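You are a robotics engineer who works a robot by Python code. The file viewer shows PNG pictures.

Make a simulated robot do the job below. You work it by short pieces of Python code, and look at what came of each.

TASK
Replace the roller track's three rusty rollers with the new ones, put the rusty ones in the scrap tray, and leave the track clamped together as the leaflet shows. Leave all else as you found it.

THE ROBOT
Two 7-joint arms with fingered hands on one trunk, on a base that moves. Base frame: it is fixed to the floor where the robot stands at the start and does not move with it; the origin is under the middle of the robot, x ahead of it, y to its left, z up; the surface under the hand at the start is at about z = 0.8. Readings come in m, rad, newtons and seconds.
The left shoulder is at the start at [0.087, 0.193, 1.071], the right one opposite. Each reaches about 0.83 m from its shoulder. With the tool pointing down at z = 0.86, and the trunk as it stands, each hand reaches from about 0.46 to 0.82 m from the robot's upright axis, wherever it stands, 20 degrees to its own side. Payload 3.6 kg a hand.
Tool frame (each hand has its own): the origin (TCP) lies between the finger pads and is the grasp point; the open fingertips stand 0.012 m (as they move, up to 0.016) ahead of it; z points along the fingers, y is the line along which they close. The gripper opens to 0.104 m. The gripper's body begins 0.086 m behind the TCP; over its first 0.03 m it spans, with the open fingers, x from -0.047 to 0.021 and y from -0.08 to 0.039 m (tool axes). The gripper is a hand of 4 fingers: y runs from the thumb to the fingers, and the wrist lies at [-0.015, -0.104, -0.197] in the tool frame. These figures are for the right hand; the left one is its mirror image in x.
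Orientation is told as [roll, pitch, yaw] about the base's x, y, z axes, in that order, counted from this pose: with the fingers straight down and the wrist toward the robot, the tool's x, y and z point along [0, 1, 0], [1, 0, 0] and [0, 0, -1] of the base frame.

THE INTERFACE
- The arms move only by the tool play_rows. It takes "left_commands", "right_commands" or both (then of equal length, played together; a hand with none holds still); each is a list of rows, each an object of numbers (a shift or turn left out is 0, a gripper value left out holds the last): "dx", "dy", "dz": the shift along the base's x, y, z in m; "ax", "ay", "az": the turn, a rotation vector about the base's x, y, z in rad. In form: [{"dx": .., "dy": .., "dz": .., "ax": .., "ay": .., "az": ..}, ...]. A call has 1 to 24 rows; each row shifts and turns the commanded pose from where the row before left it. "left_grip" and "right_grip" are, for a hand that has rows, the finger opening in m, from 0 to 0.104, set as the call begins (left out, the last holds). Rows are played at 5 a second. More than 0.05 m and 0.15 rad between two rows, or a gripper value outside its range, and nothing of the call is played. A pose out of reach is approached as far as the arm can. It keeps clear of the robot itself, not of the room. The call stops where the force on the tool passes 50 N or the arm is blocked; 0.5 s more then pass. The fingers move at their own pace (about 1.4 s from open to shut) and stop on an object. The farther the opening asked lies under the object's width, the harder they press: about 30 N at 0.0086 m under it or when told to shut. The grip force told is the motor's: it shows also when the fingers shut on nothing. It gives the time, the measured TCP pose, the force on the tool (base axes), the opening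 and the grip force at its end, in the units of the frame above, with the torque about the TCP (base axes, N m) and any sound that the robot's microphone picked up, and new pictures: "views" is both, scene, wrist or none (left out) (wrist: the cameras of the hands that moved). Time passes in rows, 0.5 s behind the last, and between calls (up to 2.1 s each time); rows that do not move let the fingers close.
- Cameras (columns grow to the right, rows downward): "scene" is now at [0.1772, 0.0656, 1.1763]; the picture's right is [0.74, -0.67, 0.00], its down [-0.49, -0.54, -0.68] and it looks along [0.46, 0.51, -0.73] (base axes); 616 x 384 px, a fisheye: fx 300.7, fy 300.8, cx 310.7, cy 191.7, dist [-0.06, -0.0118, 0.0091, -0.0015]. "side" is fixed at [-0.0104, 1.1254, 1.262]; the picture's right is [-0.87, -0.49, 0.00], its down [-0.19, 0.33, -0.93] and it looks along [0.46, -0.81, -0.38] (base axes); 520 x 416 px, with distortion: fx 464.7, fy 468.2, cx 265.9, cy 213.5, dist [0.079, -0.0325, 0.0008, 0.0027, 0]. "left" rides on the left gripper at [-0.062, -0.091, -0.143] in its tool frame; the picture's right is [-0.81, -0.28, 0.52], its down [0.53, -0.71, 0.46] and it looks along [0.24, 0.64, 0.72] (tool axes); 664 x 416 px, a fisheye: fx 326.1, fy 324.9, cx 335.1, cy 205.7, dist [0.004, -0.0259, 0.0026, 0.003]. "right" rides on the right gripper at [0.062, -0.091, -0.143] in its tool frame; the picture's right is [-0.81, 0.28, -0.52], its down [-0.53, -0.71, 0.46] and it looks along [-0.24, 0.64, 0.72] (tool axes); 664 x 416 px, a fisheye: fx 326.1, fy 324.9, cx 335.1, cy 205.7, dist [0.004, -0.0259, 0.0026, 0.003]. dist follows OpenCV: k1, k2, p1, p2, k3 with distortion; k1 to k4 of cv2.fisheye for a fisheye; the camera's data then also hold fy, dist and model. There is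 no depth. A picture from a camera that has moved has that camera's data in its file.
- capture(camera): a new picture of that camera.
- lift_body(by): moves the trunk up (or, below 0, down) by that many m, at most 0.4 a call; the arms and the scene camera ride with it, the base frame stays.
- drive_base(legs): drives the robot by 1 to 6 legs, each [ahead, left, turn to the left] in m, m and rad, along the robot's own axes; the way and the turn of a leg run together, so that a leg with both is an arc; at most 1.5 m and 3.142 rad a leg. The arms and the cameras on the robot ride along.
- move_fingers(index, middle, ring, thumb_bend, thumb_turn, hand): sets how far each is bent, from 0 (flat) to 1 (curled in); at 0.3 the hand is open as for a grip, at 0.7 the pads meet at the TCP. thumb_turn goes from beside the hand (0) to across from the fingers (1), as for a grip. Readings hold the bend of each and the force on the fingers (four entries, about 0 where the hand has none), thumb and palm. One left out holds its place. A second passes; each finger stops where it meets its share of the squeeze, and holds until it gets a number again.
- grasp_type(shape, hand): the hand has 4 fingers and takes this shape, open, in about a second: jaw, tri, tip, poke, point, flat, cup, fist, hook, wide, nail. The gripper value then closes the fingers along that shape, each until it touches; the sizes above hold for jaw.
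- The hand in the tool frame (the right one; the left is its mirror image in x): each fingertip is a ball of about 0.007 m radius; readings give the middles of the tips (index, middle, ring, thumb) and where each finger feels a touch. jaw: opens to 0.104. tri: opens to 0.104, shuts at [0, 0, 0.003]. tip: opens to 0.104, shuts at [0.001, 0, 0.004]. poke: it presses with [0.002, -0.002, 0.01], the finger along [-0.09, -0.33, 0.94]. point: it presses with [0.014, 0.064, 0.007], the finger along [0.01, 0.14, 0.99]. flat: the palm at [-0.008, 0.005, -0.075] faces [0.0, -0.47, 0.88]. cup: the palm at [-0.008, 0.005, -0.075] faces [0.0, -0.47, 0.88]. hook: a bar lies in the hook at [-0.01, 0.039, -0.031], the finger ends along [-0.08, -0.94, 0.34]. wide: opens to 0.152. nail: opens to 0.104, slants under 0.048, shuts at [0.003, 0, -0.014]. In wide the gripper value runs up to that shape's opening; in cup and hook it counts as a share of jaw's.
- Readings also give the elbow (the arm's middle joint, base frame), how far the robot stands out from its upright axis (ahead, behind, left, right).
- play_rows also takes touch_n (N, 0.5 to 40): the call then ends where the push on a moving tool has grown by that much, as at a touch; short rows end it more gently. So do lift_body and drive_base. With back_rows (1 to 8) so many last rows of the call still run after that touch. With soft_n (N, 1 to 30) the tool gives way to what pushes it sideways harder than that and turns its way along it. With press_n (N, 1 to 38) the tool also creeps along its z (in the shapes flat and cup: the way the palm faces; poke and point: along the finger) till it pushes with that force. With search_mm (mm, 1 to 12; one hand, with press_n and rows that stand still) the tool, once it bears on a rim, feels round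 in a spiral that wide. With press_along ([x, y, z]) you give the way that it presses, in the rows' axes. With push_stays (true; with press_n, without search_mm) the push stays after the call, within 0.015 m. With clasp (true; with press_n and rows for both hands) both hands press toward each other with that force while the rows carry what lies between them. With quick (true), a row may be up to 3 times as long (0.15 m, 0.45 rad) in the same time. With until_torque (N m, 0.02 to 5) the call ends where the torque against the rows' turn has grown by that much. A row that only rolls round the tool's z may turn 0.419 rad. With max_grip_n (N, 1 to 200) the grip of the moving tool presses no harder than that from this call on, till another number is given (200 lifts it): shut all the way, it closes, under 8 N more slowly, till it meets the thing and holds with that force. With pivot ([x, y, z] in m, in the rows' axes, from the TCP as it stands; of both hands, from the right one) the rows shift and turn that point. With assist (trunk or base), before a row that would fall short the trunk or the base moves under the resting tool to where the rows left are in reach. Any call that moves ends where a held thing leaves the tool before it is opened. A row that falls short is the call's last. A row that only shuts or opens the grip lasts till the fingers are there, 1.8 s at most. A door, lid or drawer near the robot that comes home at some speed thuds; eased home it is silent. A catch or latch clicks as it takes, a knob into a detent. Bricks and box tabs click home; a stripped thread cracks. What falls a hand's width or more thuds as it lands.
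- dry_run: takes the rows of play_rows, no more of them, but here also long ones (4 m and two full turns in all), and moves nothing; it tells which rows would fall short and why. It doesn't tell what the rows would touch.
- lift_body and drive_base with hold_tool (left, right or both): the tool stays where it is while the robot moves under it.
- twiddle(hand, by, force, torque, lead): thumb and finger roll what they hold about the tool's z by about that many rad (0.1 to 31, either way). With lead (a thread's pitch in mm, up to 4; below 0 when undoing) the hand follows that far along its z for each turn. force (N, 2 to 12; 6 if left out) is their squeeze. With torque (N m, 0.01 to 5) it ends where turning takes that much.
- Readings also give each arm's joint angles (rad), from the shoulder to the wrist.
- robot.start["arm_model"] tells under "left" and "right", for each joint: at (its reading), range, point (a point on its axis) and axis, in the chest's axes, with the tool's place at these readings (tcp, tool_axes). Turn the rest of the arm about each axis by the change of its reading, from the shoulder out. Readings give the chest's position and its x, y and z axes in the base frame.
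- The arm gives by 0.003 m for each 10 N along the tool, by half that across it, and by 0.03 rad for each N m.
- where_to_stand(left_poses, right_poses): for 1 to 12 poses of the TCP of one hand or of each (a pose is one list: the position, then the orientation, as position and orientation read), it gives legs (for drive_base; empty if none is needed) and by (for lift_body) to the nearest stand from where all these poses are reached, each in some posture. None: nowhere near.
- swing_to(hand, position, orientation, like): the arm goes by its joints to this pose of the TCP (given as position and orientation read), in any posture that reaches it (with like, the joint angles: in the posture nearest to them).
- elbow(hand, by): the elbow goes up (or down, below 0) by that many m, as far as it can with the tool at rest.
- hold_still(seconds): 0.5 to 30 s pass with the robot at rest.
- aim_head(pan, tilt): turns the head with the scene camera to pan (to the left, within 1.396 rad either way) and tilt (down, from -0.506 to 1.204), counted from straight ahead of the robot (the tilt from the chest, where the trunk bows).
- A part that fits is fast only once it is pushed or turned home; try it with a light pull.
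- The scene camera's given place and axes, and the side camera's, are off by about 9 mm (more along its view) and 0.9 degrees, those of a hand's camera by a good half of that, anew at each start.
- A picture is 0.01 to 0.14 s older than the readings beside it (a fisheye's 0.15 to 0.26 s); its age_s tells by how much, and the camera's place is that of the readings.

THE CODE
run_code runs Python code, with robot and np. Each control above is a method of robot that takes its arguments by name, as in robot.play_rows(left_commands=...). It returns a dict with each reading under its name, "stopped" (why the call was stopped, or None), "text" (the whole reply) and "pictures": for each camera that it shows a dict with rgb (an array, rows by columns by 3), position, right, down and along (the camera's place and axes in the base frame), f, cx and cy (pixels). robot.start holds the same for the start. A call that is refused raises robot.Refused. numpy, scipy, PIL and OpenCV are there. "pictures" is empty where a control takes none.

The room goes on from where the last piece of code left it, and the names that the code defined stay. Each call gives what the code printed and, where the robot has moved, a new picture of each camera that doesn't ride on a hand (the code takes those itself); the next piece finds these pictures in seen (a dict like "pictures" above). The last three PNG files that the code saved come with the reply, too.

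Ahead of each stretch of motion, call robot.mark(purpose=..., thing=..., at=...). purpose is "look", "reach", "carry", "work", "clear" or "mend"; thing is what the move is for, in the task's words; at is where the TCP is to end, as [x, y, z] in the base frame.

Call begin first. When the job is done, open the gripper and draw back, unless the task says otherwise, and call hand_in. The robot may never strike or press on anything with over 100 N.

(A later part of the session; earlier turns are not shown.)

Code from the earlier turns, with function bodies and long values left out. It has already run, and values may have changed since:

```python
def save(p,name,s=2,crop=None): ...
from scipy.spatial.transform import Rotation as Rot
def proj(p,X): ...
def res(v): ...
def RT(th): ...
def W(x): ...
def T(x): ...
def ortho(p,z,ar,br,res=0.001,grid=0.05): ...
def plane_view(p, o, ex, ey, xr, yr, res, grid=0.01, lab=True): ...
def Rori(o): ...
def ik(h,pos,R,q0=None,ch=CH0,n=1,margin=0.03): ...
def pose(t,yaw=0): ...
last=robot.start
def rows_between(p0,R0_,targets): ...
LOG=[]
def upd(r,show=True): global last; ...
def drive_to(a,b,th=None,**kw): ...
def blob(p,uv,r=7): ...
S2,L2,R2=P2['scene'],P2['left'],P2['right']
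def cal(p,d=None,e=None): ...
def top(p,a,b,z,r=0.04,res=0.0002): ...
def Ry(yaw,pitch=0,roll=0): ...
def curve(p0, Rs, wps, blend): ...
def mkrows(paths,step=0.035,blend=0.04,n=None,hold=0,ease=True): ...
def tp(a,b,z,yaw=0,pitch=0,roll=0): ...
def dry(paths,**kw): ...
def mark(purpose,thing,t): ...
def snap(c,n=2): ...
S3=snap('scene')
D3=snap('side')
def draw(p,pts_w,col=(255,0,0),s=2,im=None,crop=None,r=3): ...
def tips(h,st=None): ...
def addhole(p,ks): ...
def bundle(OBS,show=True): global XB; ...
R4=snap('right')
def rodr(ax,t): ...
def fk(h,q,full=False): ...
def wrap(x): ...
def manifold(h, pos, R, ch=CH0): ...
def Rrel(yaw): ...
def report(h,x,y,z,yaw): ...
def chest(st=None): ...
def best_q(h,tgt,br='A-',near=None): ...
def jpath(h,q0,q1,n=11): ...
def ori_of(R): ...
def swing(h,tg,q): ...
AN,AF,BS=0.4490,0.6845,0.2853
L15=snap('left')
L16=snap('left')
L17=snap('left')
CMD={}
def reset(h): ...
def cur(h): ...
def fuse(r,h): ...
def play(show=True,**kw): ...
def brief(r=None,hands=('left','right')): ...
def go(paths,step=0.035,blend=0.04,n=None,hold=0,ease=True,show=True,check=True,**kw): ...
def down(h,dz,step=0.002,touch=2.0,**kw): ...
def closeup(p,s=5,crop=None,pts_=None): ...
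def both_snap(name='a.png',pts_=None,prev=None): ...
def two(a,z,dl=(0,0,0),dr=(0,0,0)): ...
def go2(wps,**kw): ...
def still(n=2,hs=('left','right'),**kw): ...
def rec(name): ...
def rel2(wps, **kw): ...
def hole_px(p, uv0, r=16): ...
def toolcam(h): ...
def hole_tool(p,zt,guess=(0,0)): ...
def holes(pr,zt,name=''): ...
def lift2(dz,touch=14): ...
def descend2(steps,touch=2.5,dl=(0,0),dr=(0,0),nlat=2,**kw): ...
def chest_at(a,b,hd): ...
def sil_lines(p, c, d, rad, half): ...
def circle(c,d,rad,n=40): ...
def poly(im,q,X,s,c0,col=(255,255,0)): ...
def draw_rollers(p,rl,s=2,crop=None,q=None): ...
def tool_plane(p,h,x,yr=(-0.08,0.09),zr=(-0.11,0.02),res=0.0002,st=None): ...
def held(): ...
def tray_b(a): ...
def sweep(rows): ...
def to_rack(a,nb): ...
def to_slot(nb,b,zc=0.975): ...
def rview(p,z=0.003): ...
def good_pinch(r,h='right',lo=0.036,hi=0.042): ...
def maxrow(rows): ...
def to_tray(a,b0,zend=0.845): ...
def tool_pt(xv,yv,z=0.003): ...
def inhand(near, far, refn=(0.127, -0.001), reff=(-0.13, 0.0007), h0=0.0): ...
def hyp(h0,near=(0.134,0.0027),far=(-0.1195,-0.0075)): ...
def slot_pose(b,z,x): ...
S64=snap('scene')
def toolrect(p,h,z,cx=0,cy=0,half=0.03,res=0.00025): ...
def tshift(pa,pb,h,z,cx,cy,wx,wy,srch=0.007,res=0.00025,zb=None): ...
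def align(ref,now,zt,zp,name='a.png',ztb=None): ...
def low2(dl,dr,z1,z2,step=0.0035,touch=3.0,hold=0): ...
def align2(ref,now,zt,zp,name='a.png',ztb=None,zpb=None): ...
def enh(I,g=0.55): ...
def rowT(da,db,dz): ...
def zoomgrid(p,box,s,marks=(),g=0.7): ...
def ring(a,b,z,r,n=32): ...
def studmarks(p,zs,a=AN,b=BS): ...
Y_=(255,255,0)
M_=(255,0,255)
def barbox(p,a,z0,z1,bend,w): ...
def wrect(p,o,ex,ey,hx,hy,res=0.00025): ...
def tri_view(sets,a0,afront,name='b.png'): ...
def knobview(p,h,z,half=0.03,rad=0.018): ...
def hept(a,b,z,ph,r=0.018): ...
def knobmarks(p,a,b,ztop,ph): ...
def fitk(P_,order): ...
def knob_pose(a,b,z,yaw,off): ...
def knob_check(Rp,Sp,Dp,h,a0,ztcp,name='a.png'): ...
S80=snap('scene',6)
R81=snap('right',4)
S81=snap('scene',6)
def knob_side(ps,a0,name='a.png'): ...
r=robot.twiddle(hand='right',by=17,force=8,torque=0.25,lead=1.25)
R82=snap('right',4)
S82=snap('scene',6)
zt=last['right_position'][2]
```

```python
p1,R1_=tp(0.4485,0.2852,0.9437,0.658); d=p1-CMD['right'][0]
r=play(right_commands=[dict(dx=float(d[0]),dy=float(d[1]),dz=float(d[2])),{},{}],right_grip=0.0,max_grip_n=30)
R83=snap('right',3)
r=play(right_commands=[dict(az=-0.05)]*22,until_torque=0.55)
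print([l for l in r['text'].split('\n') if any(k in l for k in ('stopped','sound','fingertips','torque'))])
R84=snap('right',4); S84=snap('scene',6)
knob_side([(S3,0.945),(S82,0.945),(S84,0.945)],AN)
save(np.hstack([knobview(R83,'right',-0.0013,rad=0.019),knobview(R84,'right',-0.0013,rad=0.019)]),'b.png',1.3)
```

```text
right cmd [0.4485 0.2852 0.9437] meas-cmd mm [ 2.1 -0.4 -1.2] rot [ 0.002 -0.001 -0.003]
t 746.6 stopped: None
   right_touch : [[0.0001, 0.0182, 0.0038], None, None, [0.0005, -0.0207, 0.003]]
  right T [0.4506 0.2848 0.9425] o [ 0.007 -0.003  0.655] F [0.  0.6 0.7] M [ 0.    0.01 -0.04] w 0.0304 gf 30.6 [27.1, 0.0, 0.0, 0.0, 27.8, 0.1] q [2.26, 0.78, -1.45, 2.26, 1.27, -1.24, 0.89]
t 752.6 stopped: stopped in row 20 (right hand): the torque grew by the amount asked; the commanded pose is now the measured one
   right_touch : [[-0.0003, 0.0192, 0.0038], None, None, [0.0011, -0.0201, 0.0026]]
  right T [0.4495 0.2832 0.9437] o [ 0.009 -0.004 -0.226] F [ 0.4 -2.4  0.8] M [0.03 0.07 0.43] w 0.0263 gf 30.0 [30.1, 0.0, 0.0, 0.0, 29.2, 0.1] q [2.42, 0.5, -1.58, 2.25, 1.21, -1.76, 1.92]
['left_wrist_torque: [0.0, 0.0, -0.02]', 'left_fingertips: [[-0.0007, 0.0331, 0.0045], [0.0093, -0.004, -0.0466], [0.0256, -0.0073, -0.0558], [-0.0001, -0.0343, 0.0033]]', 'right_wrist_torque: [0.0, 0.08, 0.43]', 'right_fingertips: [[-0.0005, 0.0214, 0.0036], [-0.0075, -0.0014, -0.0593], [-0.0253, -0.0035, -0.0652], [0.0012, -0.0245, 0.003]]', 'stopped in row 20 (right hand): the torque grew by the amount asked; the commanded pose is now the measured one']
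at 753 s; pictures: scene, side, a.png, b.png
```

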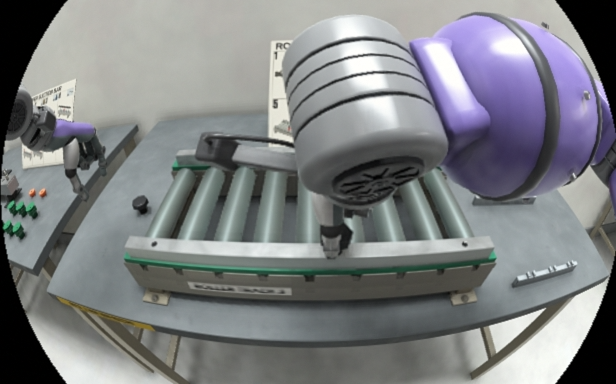

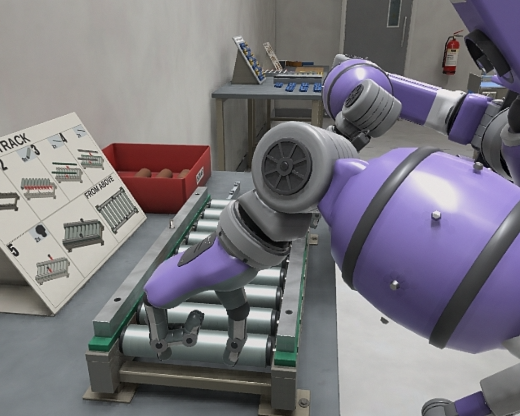

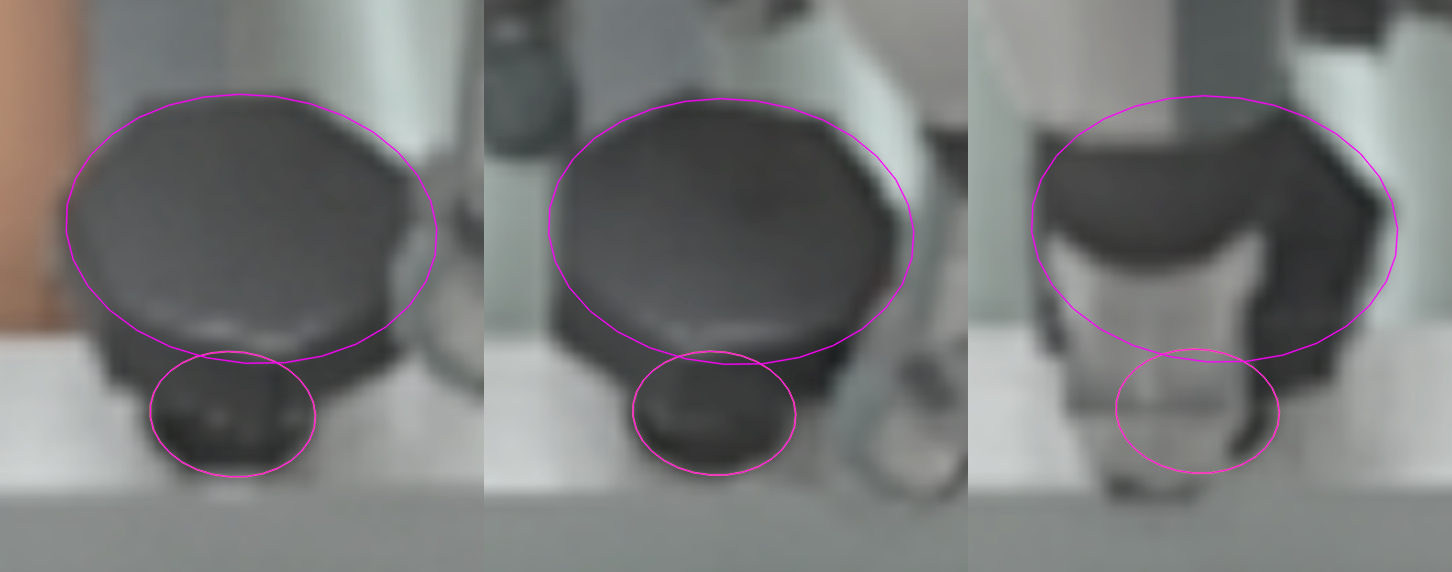

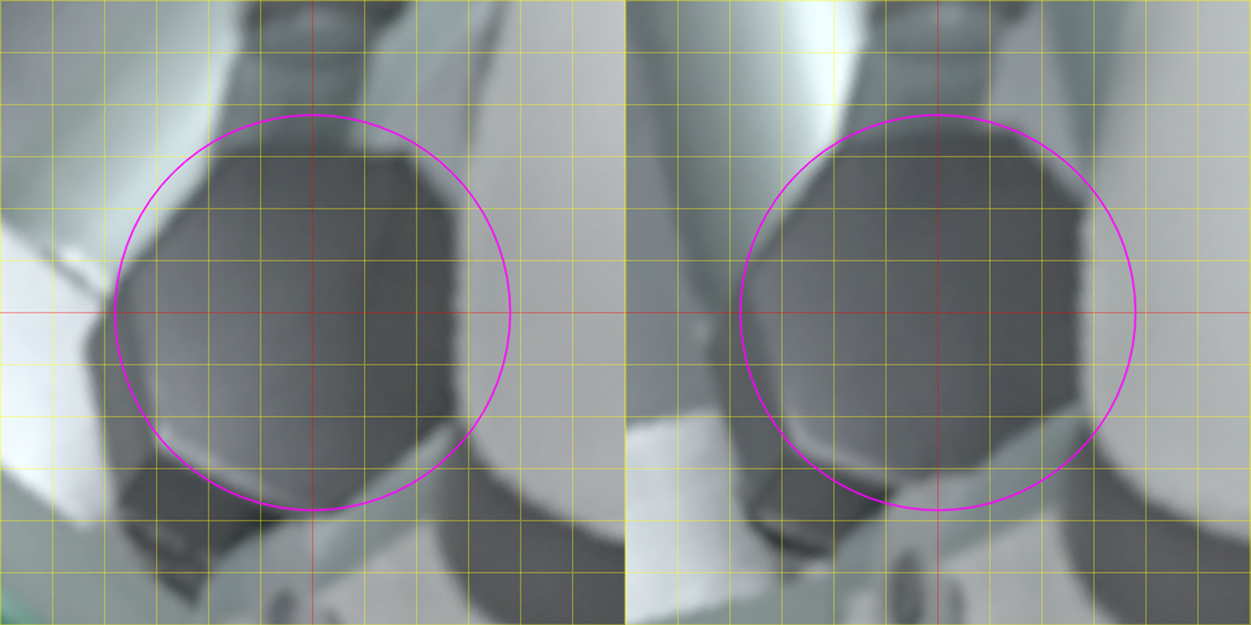

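```python
print([(e['clock'],e.get('right_wrist_torque'),e.get('left_wrist_torque'),e.get('right_grip_force')) for e in LOG if isinstance(e,dict) and 9<e.get('clock',0)<50])
r=play(right_commands=[dict(az=-0.05)]*12,until_torque=0.36)
print([l for l in r['text'].split('\n') if any(k in l for k in ('stopped','sound','right_fingertips','right_wrist'))])
R85=snap('right',4); S85=snap('scene',6)
save(np.hstack([knobview(R83,'right',-0.0013,rad=0.019),knobview(R84,'right',-0.0013,rad=0.019),knobview(R85,'right',-0.0013,rad=0.019)]),'b.png',1)
knob_side([(S82,0.945),(S84,0.945),(S85,0.945)],AN)
```

```text
[(9.6, [0.01, -0.01, -0.01], [0.03, 0.0, 0.0], 0.1), (10.9, [0.01, 0.0, 0.01], [0.04, 0.01, 0.01], 0.0), (44.7, [0.0, -0.01, 0.05], [-0.01, 0.02, 0.01], 0.1)]
  right cmd [0.4495 0.2832 0.9437] meas-cmd mm [0.2 2.3 0.8] rot [ 0.005 -0.005  0.016]
t 756.8 stopped: None
   right_touch : [[-0.0001, 0.0193, 0.0033], None, None, [-0.0027, -0.0199, 0.003]]
  right T [0.4497 0.2855 0.9445] o [ 0.016 -0.004 -0.81 ] F [0.3 0.9 0.5] M [ 0.02 -0.05  0.78] w 0.0251 gf 29.7 [33.0, 0.1, 0.0, 0.1, 32.5, 0.0] q [2.64, 0.28, -1.8, 2.05, 1.54, -1.8, 2.48]
['right_wrist_torque: [0.04, -0.04, 0.78]', 'right_fingertips: [[-0.0005, 0.0214, 0.0036], [-0.0075, -0.0014, -0.0593], [-0.0253, -0.0035, -0.0652], [-0.0035, -0.0238, 0.0026]]']
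at 757 s; pictures: scene, side, b.png, a.png
```

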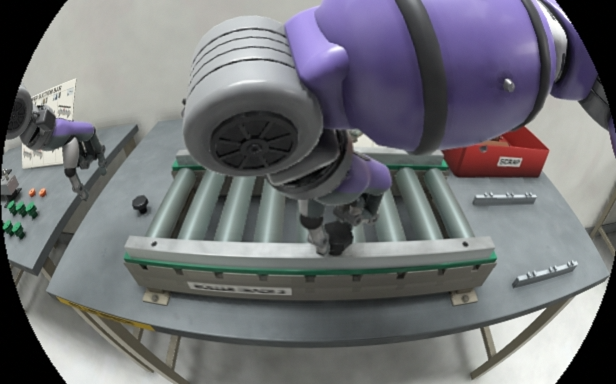

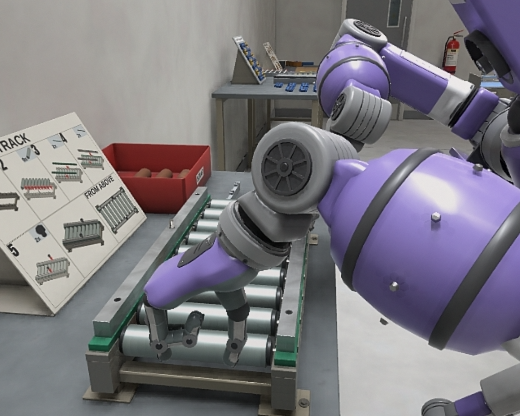

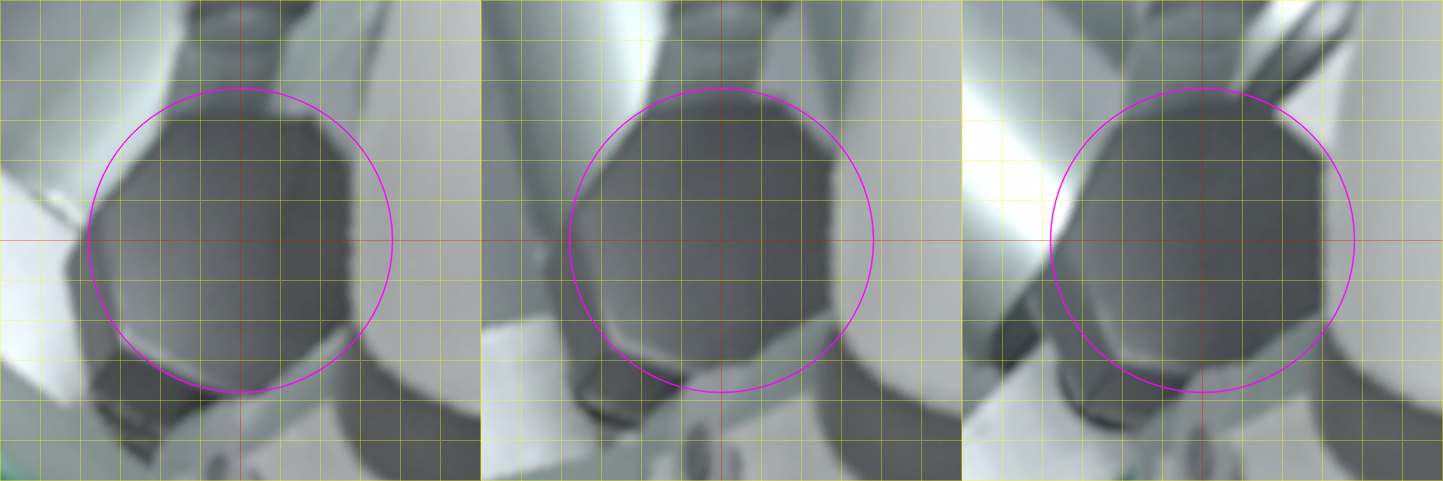

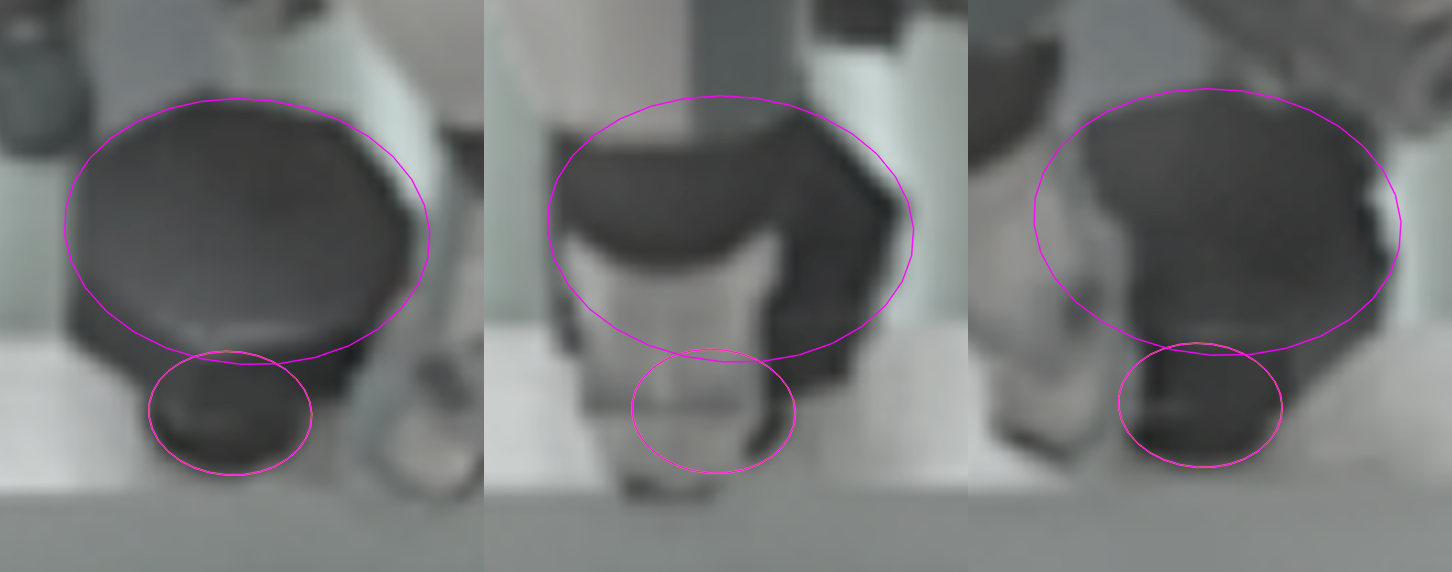

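```python
c=proj(cal(S85),W([0.6387,0.6783,0.82])[None])[0]
save(np.hstack([zoomgrid(p,(round(c[0])-18,round(c[1])-18,round(c[0])+18,round(c[1])+18),16,knobmarks(p,0.6375,0.6783,0.83,0.0)) for p in (S64,S85)]),'a.png',1)
save(np.hstack([knobview(L17,'left',-0.002,rad=0.019),knobview(L16,'left',-0.002,rad=0.019),knobview(L15,'left',-0.002,rad=0.019)]),'b.png',1)
p0,R0_=CMD['left'][0],CMD['left'][1]
for y0 in (0.6,1.0):
  for dyaw in (-2.0,-2.5,-3.0):
    p1,R1_=tp(AF,BS,0.945,y0); d=p1-p0; rv=Rot.from_matrix(R1_@R0_.T).as_rotvec()
    rr=[dict(dx=float(d[0]),dy=float(d[1]),dz=float(d[2]),az=float(rv[2]))]+[dict(az=float(dyaw/10))]*10
    p2,R2_=tp(0.55,-0.05,0.98,0.1); d2=p2-CMD['right'][0]; rv2=Rot.from_matrix(R2_@CMD['right'][1].T).as_rotvec()
    r2=[dict(dx=float(d2[0]),dy=float(d2[1]),dz=float(d2[2]),az=float(rv2[2]))]+[{}]*10
    print(y0,dyaw,robot.dry_run(left_commands=rr,right_commands=r2)['text'].split('\n')[0][:260])
```

```text
0.6 -2.0 left hand would fall short: row 11 (row 11: the arm is stretched; short by 0.001 m and 0.07 rad; no clear posture reaches the last pose from here; it does with the base 0.1 m ahead and 0.0 to the left; it does with the tool turned by [0.279, -0.436, 0.0] rad a
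0.6 -2.5 left hand would fall short: row 9, 10, 11 (row 9: the arm is stretched; short by 0.001 m and 0.07 rad; no clear posture reaches the last pose from here; it does with the base 0.2 m ahead and 0.0 to the left; with assist the robot looks for a place from which t
0.6 -3.0 left hand would fall short: row 8, 9, 10, 11 (row 8: the arm is stretched; short by 0.002 m and 0.157 rad; no clear posture reaches the last pose from here; it does with the base 0.2 m ahead and 0.0 to the left; with assist the robot looks for a place from whi
1.0 -2.0 left hand would fall short: row 1, 2 (row 1: the arm would meet the robot's body; short by 0.013 m and 0.035 rad; another posture of the arm reaches the last pose; with assist the robot looks for a place from which the rows are in reach)
1.0 -2.5 left hand would fall short: row 1, 11 (row 1: the arm would meet the robot's body; short by 0.013 m and 0.035 rad; no clear posture reaches the last pose from here; it does with the base 0.1 m ahead and 0.0 to the left; it does with the tool turned by [0.227, 
1.0 -3.0 left hand would fall short: row 1, 9, 10, 11 (row 1: the arm would meet the robot's body; short by 0.013 m and 0.035 rad; no clear posture reaches the last pose from here; it does with the base 0.2 m ahead and 0.0 to the left; with assist the robot looks for a
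at 757 s; pictures: scene, side, a.png, b.png
```

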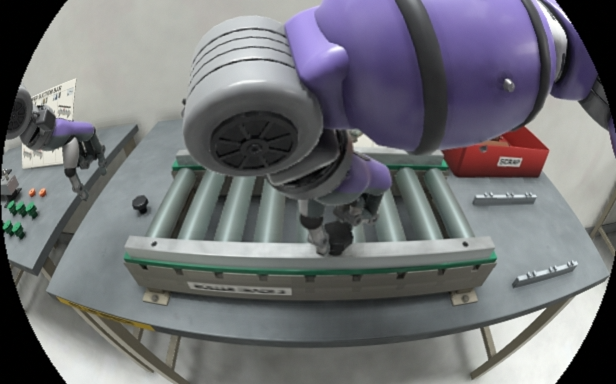

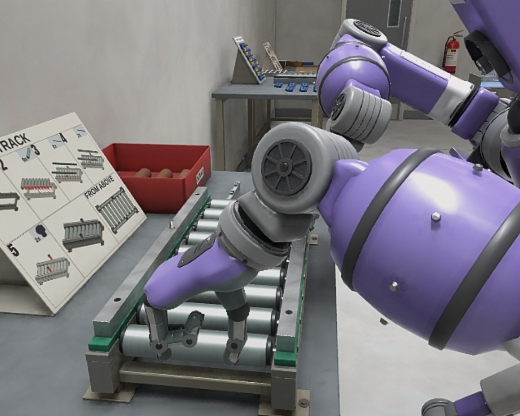

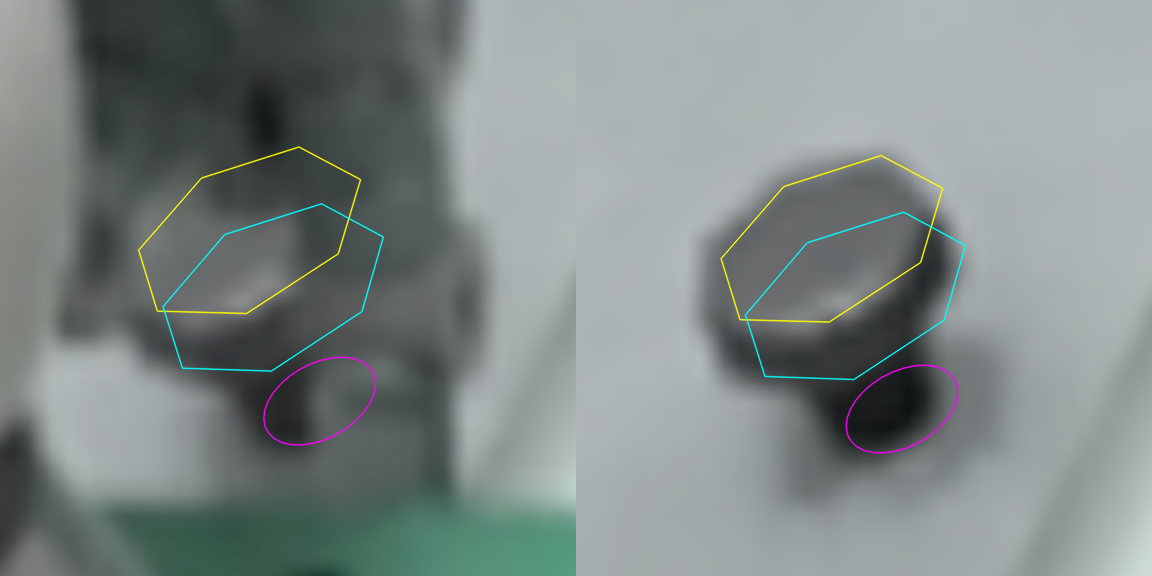

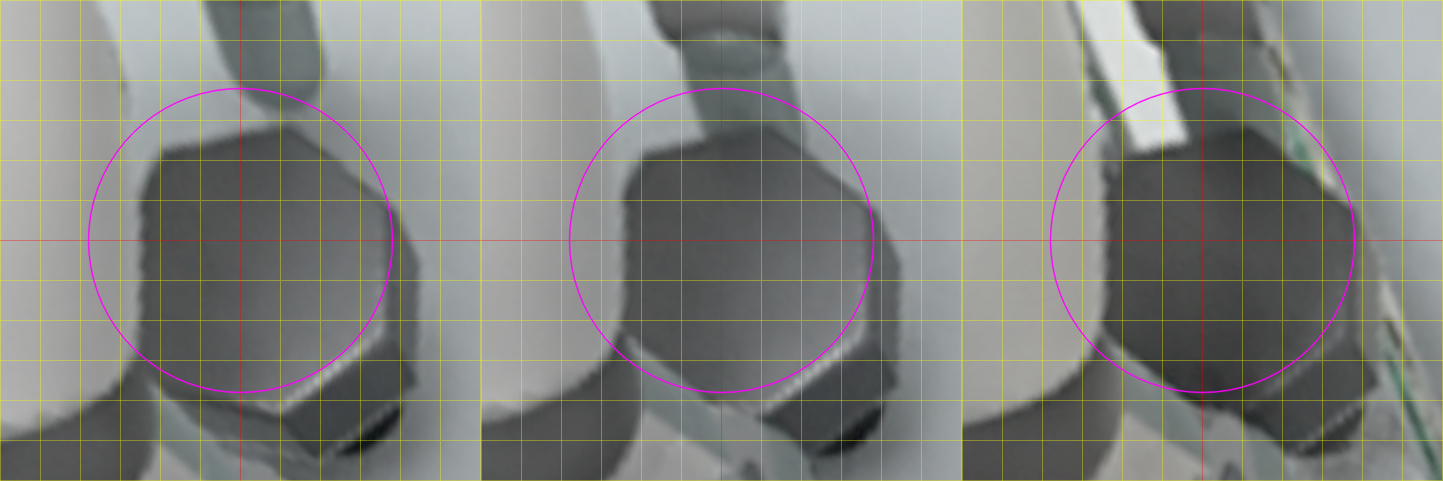

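```python
mark('clear','near knob',[0.50,-0.04,1.0])
r=still(2,['right'],right_grip=0.054)
mark('reach','far knob',[0.6382,0.6788,0.8285])
tr_=T(CMD['right'][0])
pl={'right':[tp(tr_[0],tr_[1],0.995,-0.81),tp(0.48,0.12,1.01,-0.3),tp(0.48,-0.04,1.0,0.0)],
    'left':[tp(0.625,0.6788,0.93,0),tp(0.6382,0.6788,0.89,0),tp(0.6382,0.6788,0.853,0)]}
r=go(pl,step=0.026,blend=0.03,hold=2)
L86=snap('left',3); S86=snap('scene',6)
save(np.hstack([knobview(L17,'left',-0.002,rad=0.019),knobview(L86,'left',0.023,rad=0.019)]),'b.png',1.3)
knob_side([(S3,0.945),(S82,0.945),(S86,0.945)],AN)
```

```text
right cmd [0.4495 0.2843 0.9441] meas-cmd mm [-0.1  2.1  0.7] rot [ 0.003 -0.004 -0.011]
t 758.4 stopped: None
  right T [0.4494 0.2853 0.9444] o [ 0.014 -0.004 -0.837] F [ 0.6  0.1 -0.1] M [-0.04  0.01 -0.01] w 0.0554 gf 0.0 [0.1, 0.0, 0.0, 0.0, 0.0, 0.1] q [2.64, 0.27, -1.8, 2.04, 1.55, -1.81, 2.5]
  left cmd [0.6384 0.6787 0.8527] meas-cmd mm [ 0.8 -0.6 -1.7] rot [-0.004  0.002  0.001]
  right cmd [ 0.48   -0.0403  1.0002] meas-cmd mm [-0.1 -0.8  0.6] rot [ 0.001  0.002 -0.006]
t 763.3 stopped: None
  left T [0.639  0.6782 0.8513] o [-0.004  0.002  0.001] F [-0.2 -0.   0.4] M [-0.02 -0.03  0.03] w 0.0514 gf 0.0 [0.0, 0.0, 0.0, 0.0, 0.0, 0.1] q [1.88, 1.08, -1.24, 1.48, 1.17, -1.04, 0.45]
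  right T [ 0.4799 -0.0408  1.0006] o [ 0.001  0.002 -0.006] F [0.  0.4 0.1] M [ 0.03 -0.01  0.01] w 0.0553 gf 0.1 [0.1, 0.0, 0.1, 0.0, 0.0, 0.0] q [2.57, 1.48, -1.57, 2.04, 1.44, -1.36, 0.57]
at 763 s; pictures: scene, side, b.png, a.png
```

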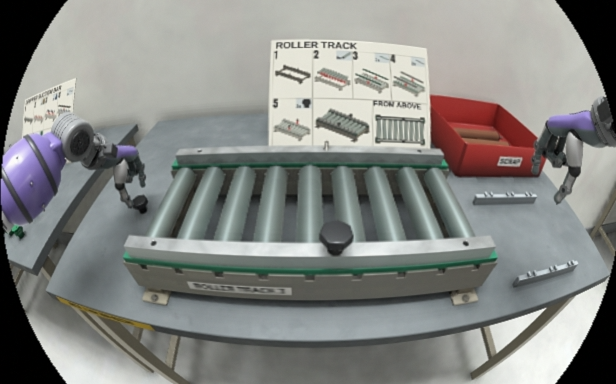

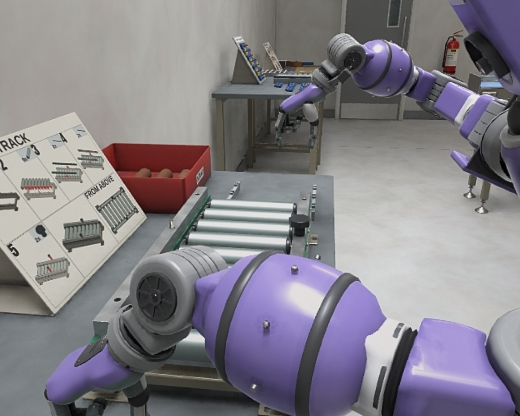

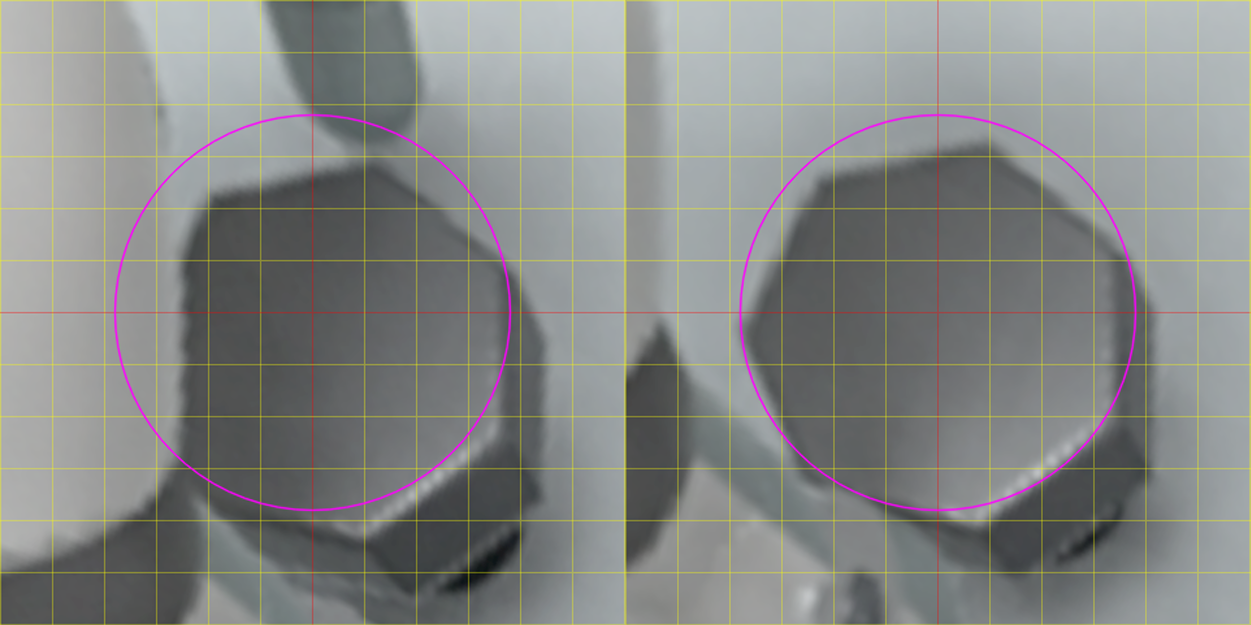

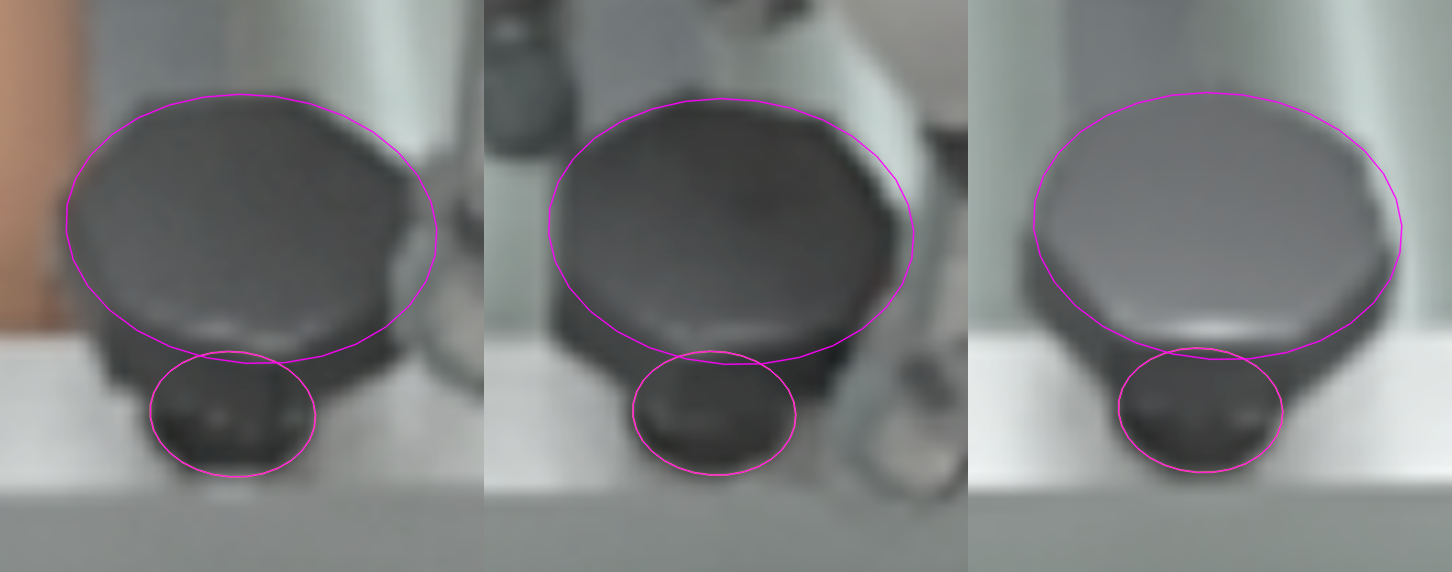

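```python
r=go({'left':[tp(0.6385,0.6792,0.8288,0)]},step=0.0045,ease=False,touch_n=2.5)
if not r['stopped']:
    r=still(3,['left'],left_grip=0.0,max_grip_n=12)
    L87=snap('left',3)
    save(np.hstack([knobview(L16,'left',-0.002,rad=0.019),knobview(L87,'left',-0.002,rad=0.019)]),'a.png',1.3)
    for YK in (0.5,0.65,0.8):
        w=[tp(0.6385,0.6792,0.945,0),tp(0.655,0.60,0.988,0.1),tp(AF,BS,0.988,YK),tp(AF,BS,0.967,YK),tp(AF,BS,0.943,YK)]
        rows=mkrows({'left':w},step=0.03,blend=0.025); print(YK,len(rows['left_commands']),maxrow(rows['left_commands']),robot.dry_run(**rows)['text'].split('\n')[0][:200])
```

```text
left cmd [0.6386 0.6789 0.8286] meas-cmd mm [ 0.5 -1.5 -0.9] rot [-0.003  0.001  0.   ]
t 764.9 stopped: None
  left T [0.639  0.6777 0.8279] o [-0.003  0.001  0.   ] F [-0.3  0.2 -0.7] M [-0.03 -0.02 -0.02] w 0.0514 gf 0.1 [0.0, 0.0, 0.0, 0.1, 0.1, 0.0] q [1.83, 1.08, -1.25, 1.47, 1.15, -0.99, 0.46]
  left cmd [0.6386 0.6789 0.8286] meas-cmd mm [ 0.  -1.  -0.3] rot [-0.002  0.001  0.001]
t 766.8 stopped: None
   left_touch : [[-0.0002, 0.0171, 0.0035], None, None, [0.0005, -0.021, 0.0031]]
  left T [0.6386 0.6779 0.8283] o [-0.003  0.001  0.001] F [ 0.  -0.1 -0.2] M [0.02 0.01 0.  ] w 0.0323 gf 11.4 [11.6, 0.0, 0.0, 0.0, 11.6, 0.0] q [1.83, 1.08, -1.25, 1.47, 1.15, -0.99, 0.46]
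0.5 24 (np.float64(0.028523204847682105), np.float64(0.03325830447189472)) every row is in reach
0.65 24 (np.float64(0.02959670038426998), np.float64(0.04454897221593473)) every row is in reach
0.8 24 (np.float64(0.030912750254754876), np.float64(0.05507848474065849)) every row is in reach
at 767 s; pictures: scene, side, a.png
```

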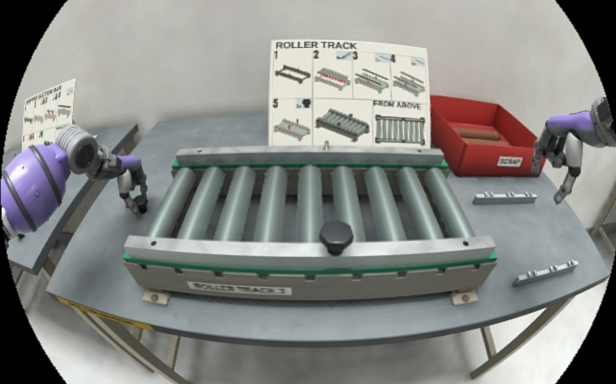

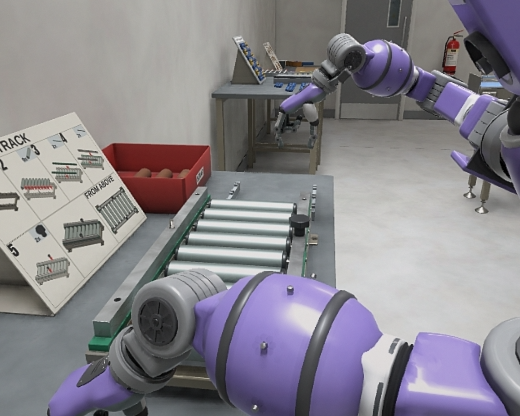

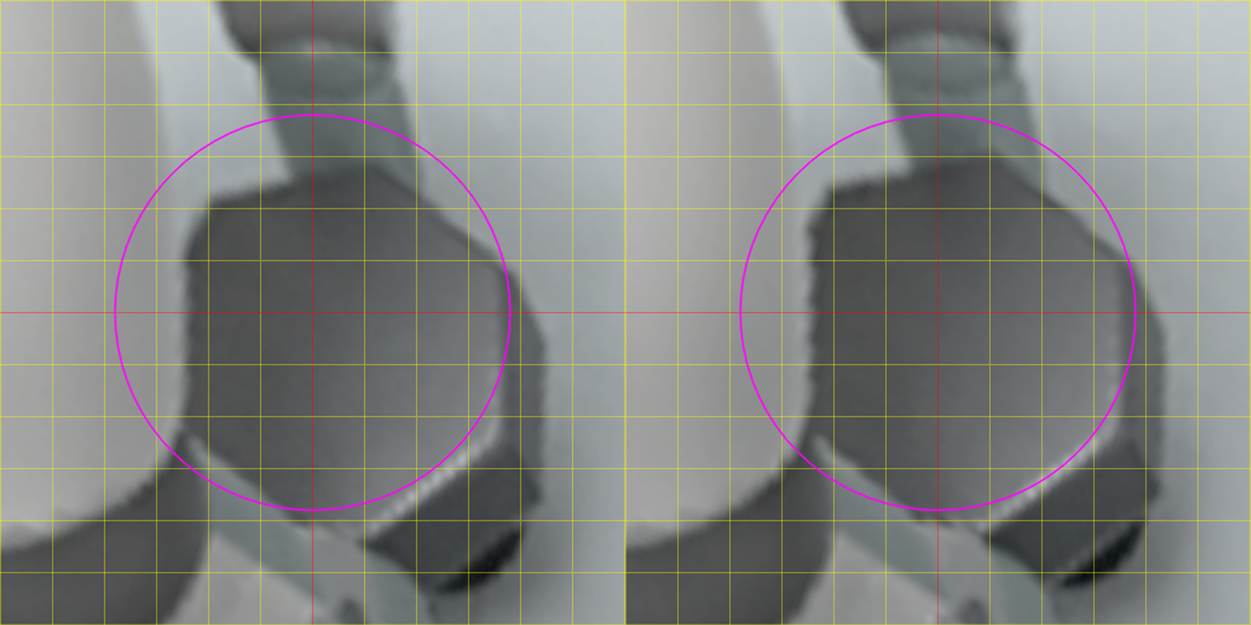

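```python
mark('carry','far knob',[AF,BS,0.95])
YK=0.7; OFFK=(0.0002,-0.0017)
w=[tp(0.6385,0.6792,0.945,0),tp(0.655,0.60,0.988,0.1),knob_pose(AF,BS,0.988,YK,OFFK),knob_pose(AF,BS,0.967,YK,OFFK)]
r=go({'left':w},step=0.03,blend=0.025,hold=2)
L88=snap('left',4); S88=snap('scene',6); D88=snap('side',6)
knob_check(L88,S88,D88,'left',AF,0.967)
save(np.hstack([knobview(L88,'left',-0.001,rad=0.019),knobview(L88,'left',0.029,rad=0.009),knobview(L88,'left',0.052,rad=0.00475)]),'b.png',1)
```

```text
left cmd [0.6859 0.2862 0.967 ] meas-cmd mm [-0.5 -0.4 -1.5] rot [-0.002 -0.003 -0.004]
t 771.9 stopped: None
   left_touch : [[-0.0005, 0.0178, 0.005], None, None, [-0.0012, -0.0213, 0.0019]]
  left T [0.6855 0.2858 0.9655] o [-0.004 -0.001  0.696] F [ 0.1 -0.2 -0.1] M [ 0.    0.01 -0.01] w 0.0314 gf 12.3 [10.7, 0.0, 0.0, 0.0, 10.7, 0.0] q [2.3, -0.18, -1.47, 0.65, 0.94, -1.67, 1.46]
at 772 s; pictures: scene, side, a.png, b.png
```

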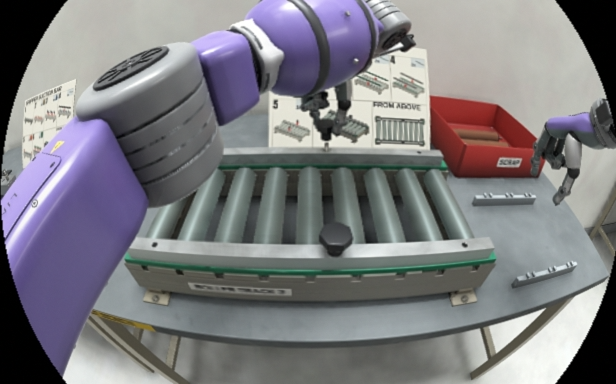

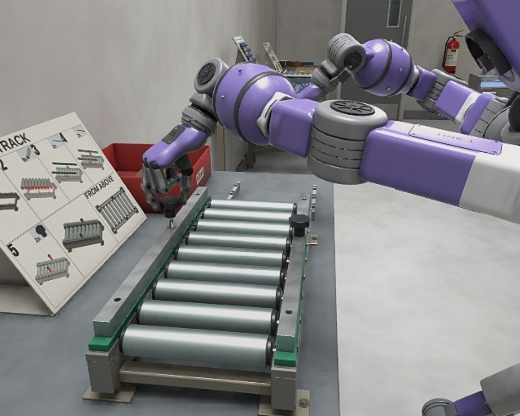

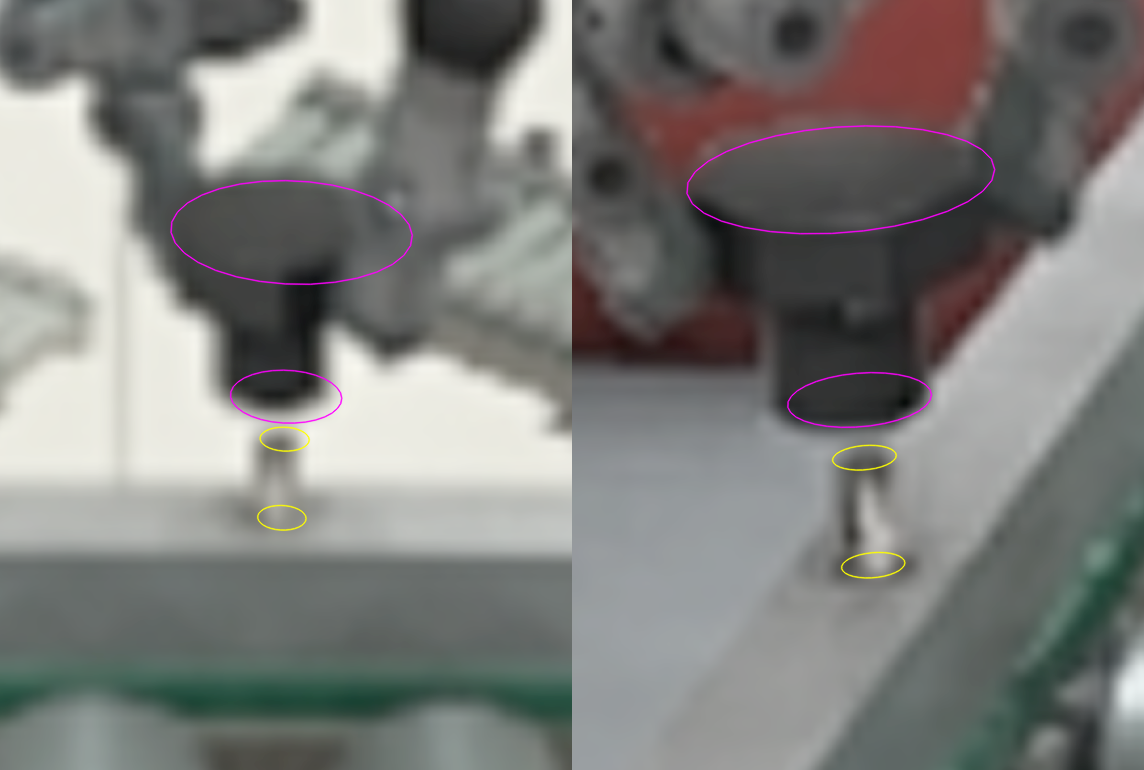

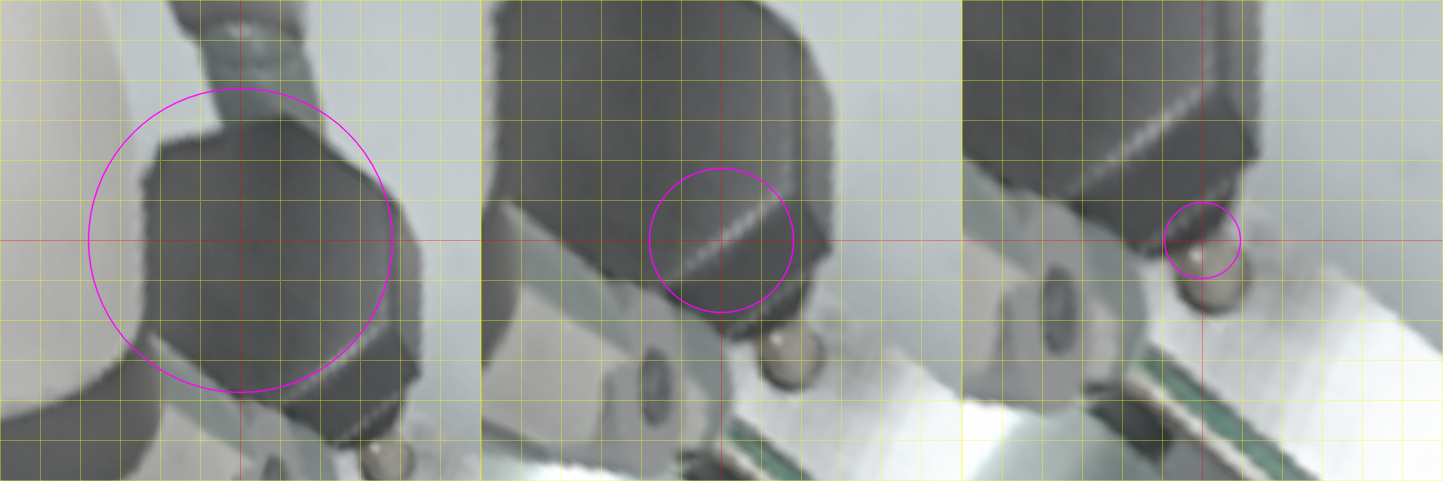

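```python
t=T(CMD['left'][0]); R_=CMD['left'][1].copy()
r=go({'left':[(W([t[0]-0.0015,t[1]-0.0005,0.964]),R_),(W([t[0]-0.0015,t[1]-0.0005,0.944]),R_)]},step=0.002,blend=0.001,ease=False,touch_n=2.5)
L89=snap('left',4); S89=snap('scene',6); D89=snap('side',6)
zt=last['left_position'][2]
knob_check(L89,S89,D89,'left',AF,zt)
```

```text
left cmd [0.6844 0.2857 0.9493] meas-cmd mm [0.2 0.4 0. ] rot [-0.002 -0.003 -0.005]
t 774.6 stopped: stopped in row 11 (left hand): the force on the tool changed by as much as was asked; the commanded pose now lies on the row's line, as far along as the tool got
   left_touch : [[-0.0006, 0.0181, 0.0044], None, None, [0.0002, -0.0213, 0.003]]
  left T [0.6846 0.2862 0.9493] o [-0.004 -0.001  0.695] F [ 1.3 -0.5  0.2] M [-0.02 -0.   -0.06] w 0.0323 gf 12.0 [11.7, 0.1, 0.0, 0.0, 11.3, 0.0] q [2.26, -0.17, -1.48, 0.69, 0.92, -1.66, 1.49]
at 775 s; pictures: scene, side, a.png
```

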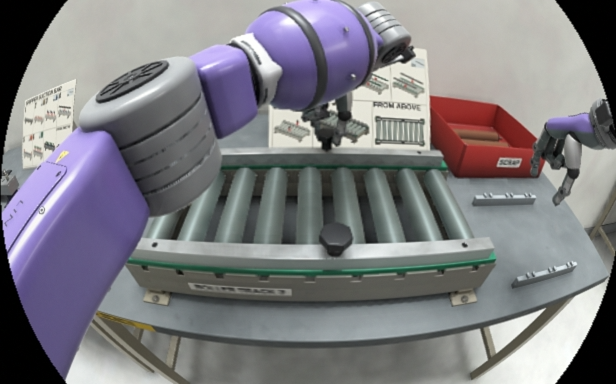

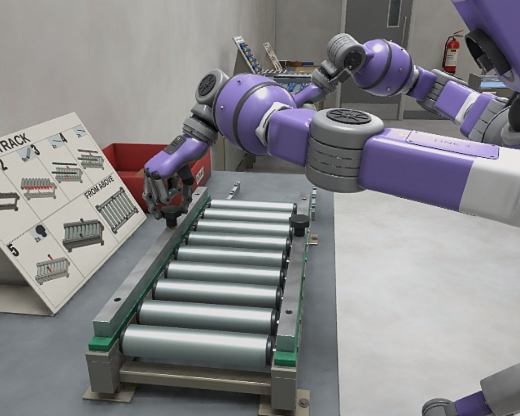

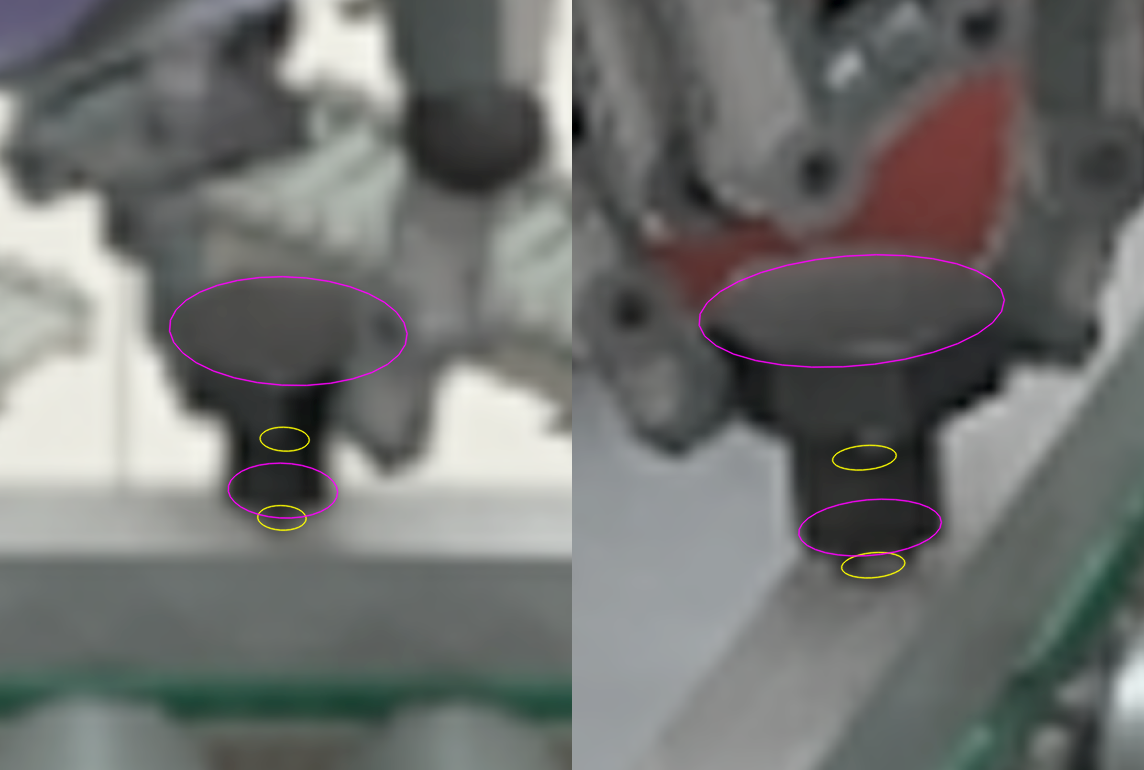

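```python
mark('work','far knob',[AF,BS,0.9435])
r=robot.twiddle(hand='left',by=18,force=8,torque=0.25,lead=1.25)
upd(r); reset('left')
print([l for l in r['text'].split('\n') if any(k in l for k in ('stroke','rolled','stopped','sound','allow'))])
L90=snap('left',4); S90=snap('scene',6); D90=snap('side',6)
zt=last['left_position'][2]
def knob_sideD(ps,a0,name='c.png'):
    ims=[]
    for Dp,ztop in ps:
        c=proj(cal(Dp),W([a0,BS,0.932])[None])[0]
        ims.append(zoomgrid(Dp,(round(c[0])-15,round(c[1])-17,round(c[0])+15,round(c[1])+17),16,studmarks(Dp,[(0.915,0.009,Y_),(ztop-0.03,0.009,M_),(ztop,0.019,M_)],a=a0)))
    save(np.hstack(ims),name,1)
knob_sideD([(D89,0.9505),(D90,0.9465),(D3,0.945)],AF)
save(np.hstack([knobview(L90,'left',zt-0.9465,rad=0.019),knobview(L90,'left',zt-0.9165,rad=0.009)]),'b.png',1.3)
```

```text
t 833.9 stopped: None
   fingers rolled : 17.872
   strokes : 30
  left T [0.6852 0.2871 0.9455] o [-0.003 -0.001  0.695] F [ 0.5 -0.5 -0.3] M [0.03 0.01 0.  ] w 0.0419 gf 0.1 [0.0, 0.0, 0.1, 0.0, 0.0, 0.0] q [2.26, -0.16, -1.48, 0.7, 0.92, -1.66, 1.5]
  right T [ 0.4801 -0.0406  1.0007] o [ 0.001  0.002 -0.006] F [ 0.1 -0.4 -0.4] M [-0.02 -0.01  0.01] w 0.0553 gf 0.1 [0.0, 0.0, 0.0, 0.0, 0.0, 0.0] q [2.55, 1.48, -1.57, 2.05, 1.43, -1.35, 0.58]
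['fingers rolled: 17.872', 'strokes: 30']
at 834 s; pictures: scene, side, c.png, b.png
```

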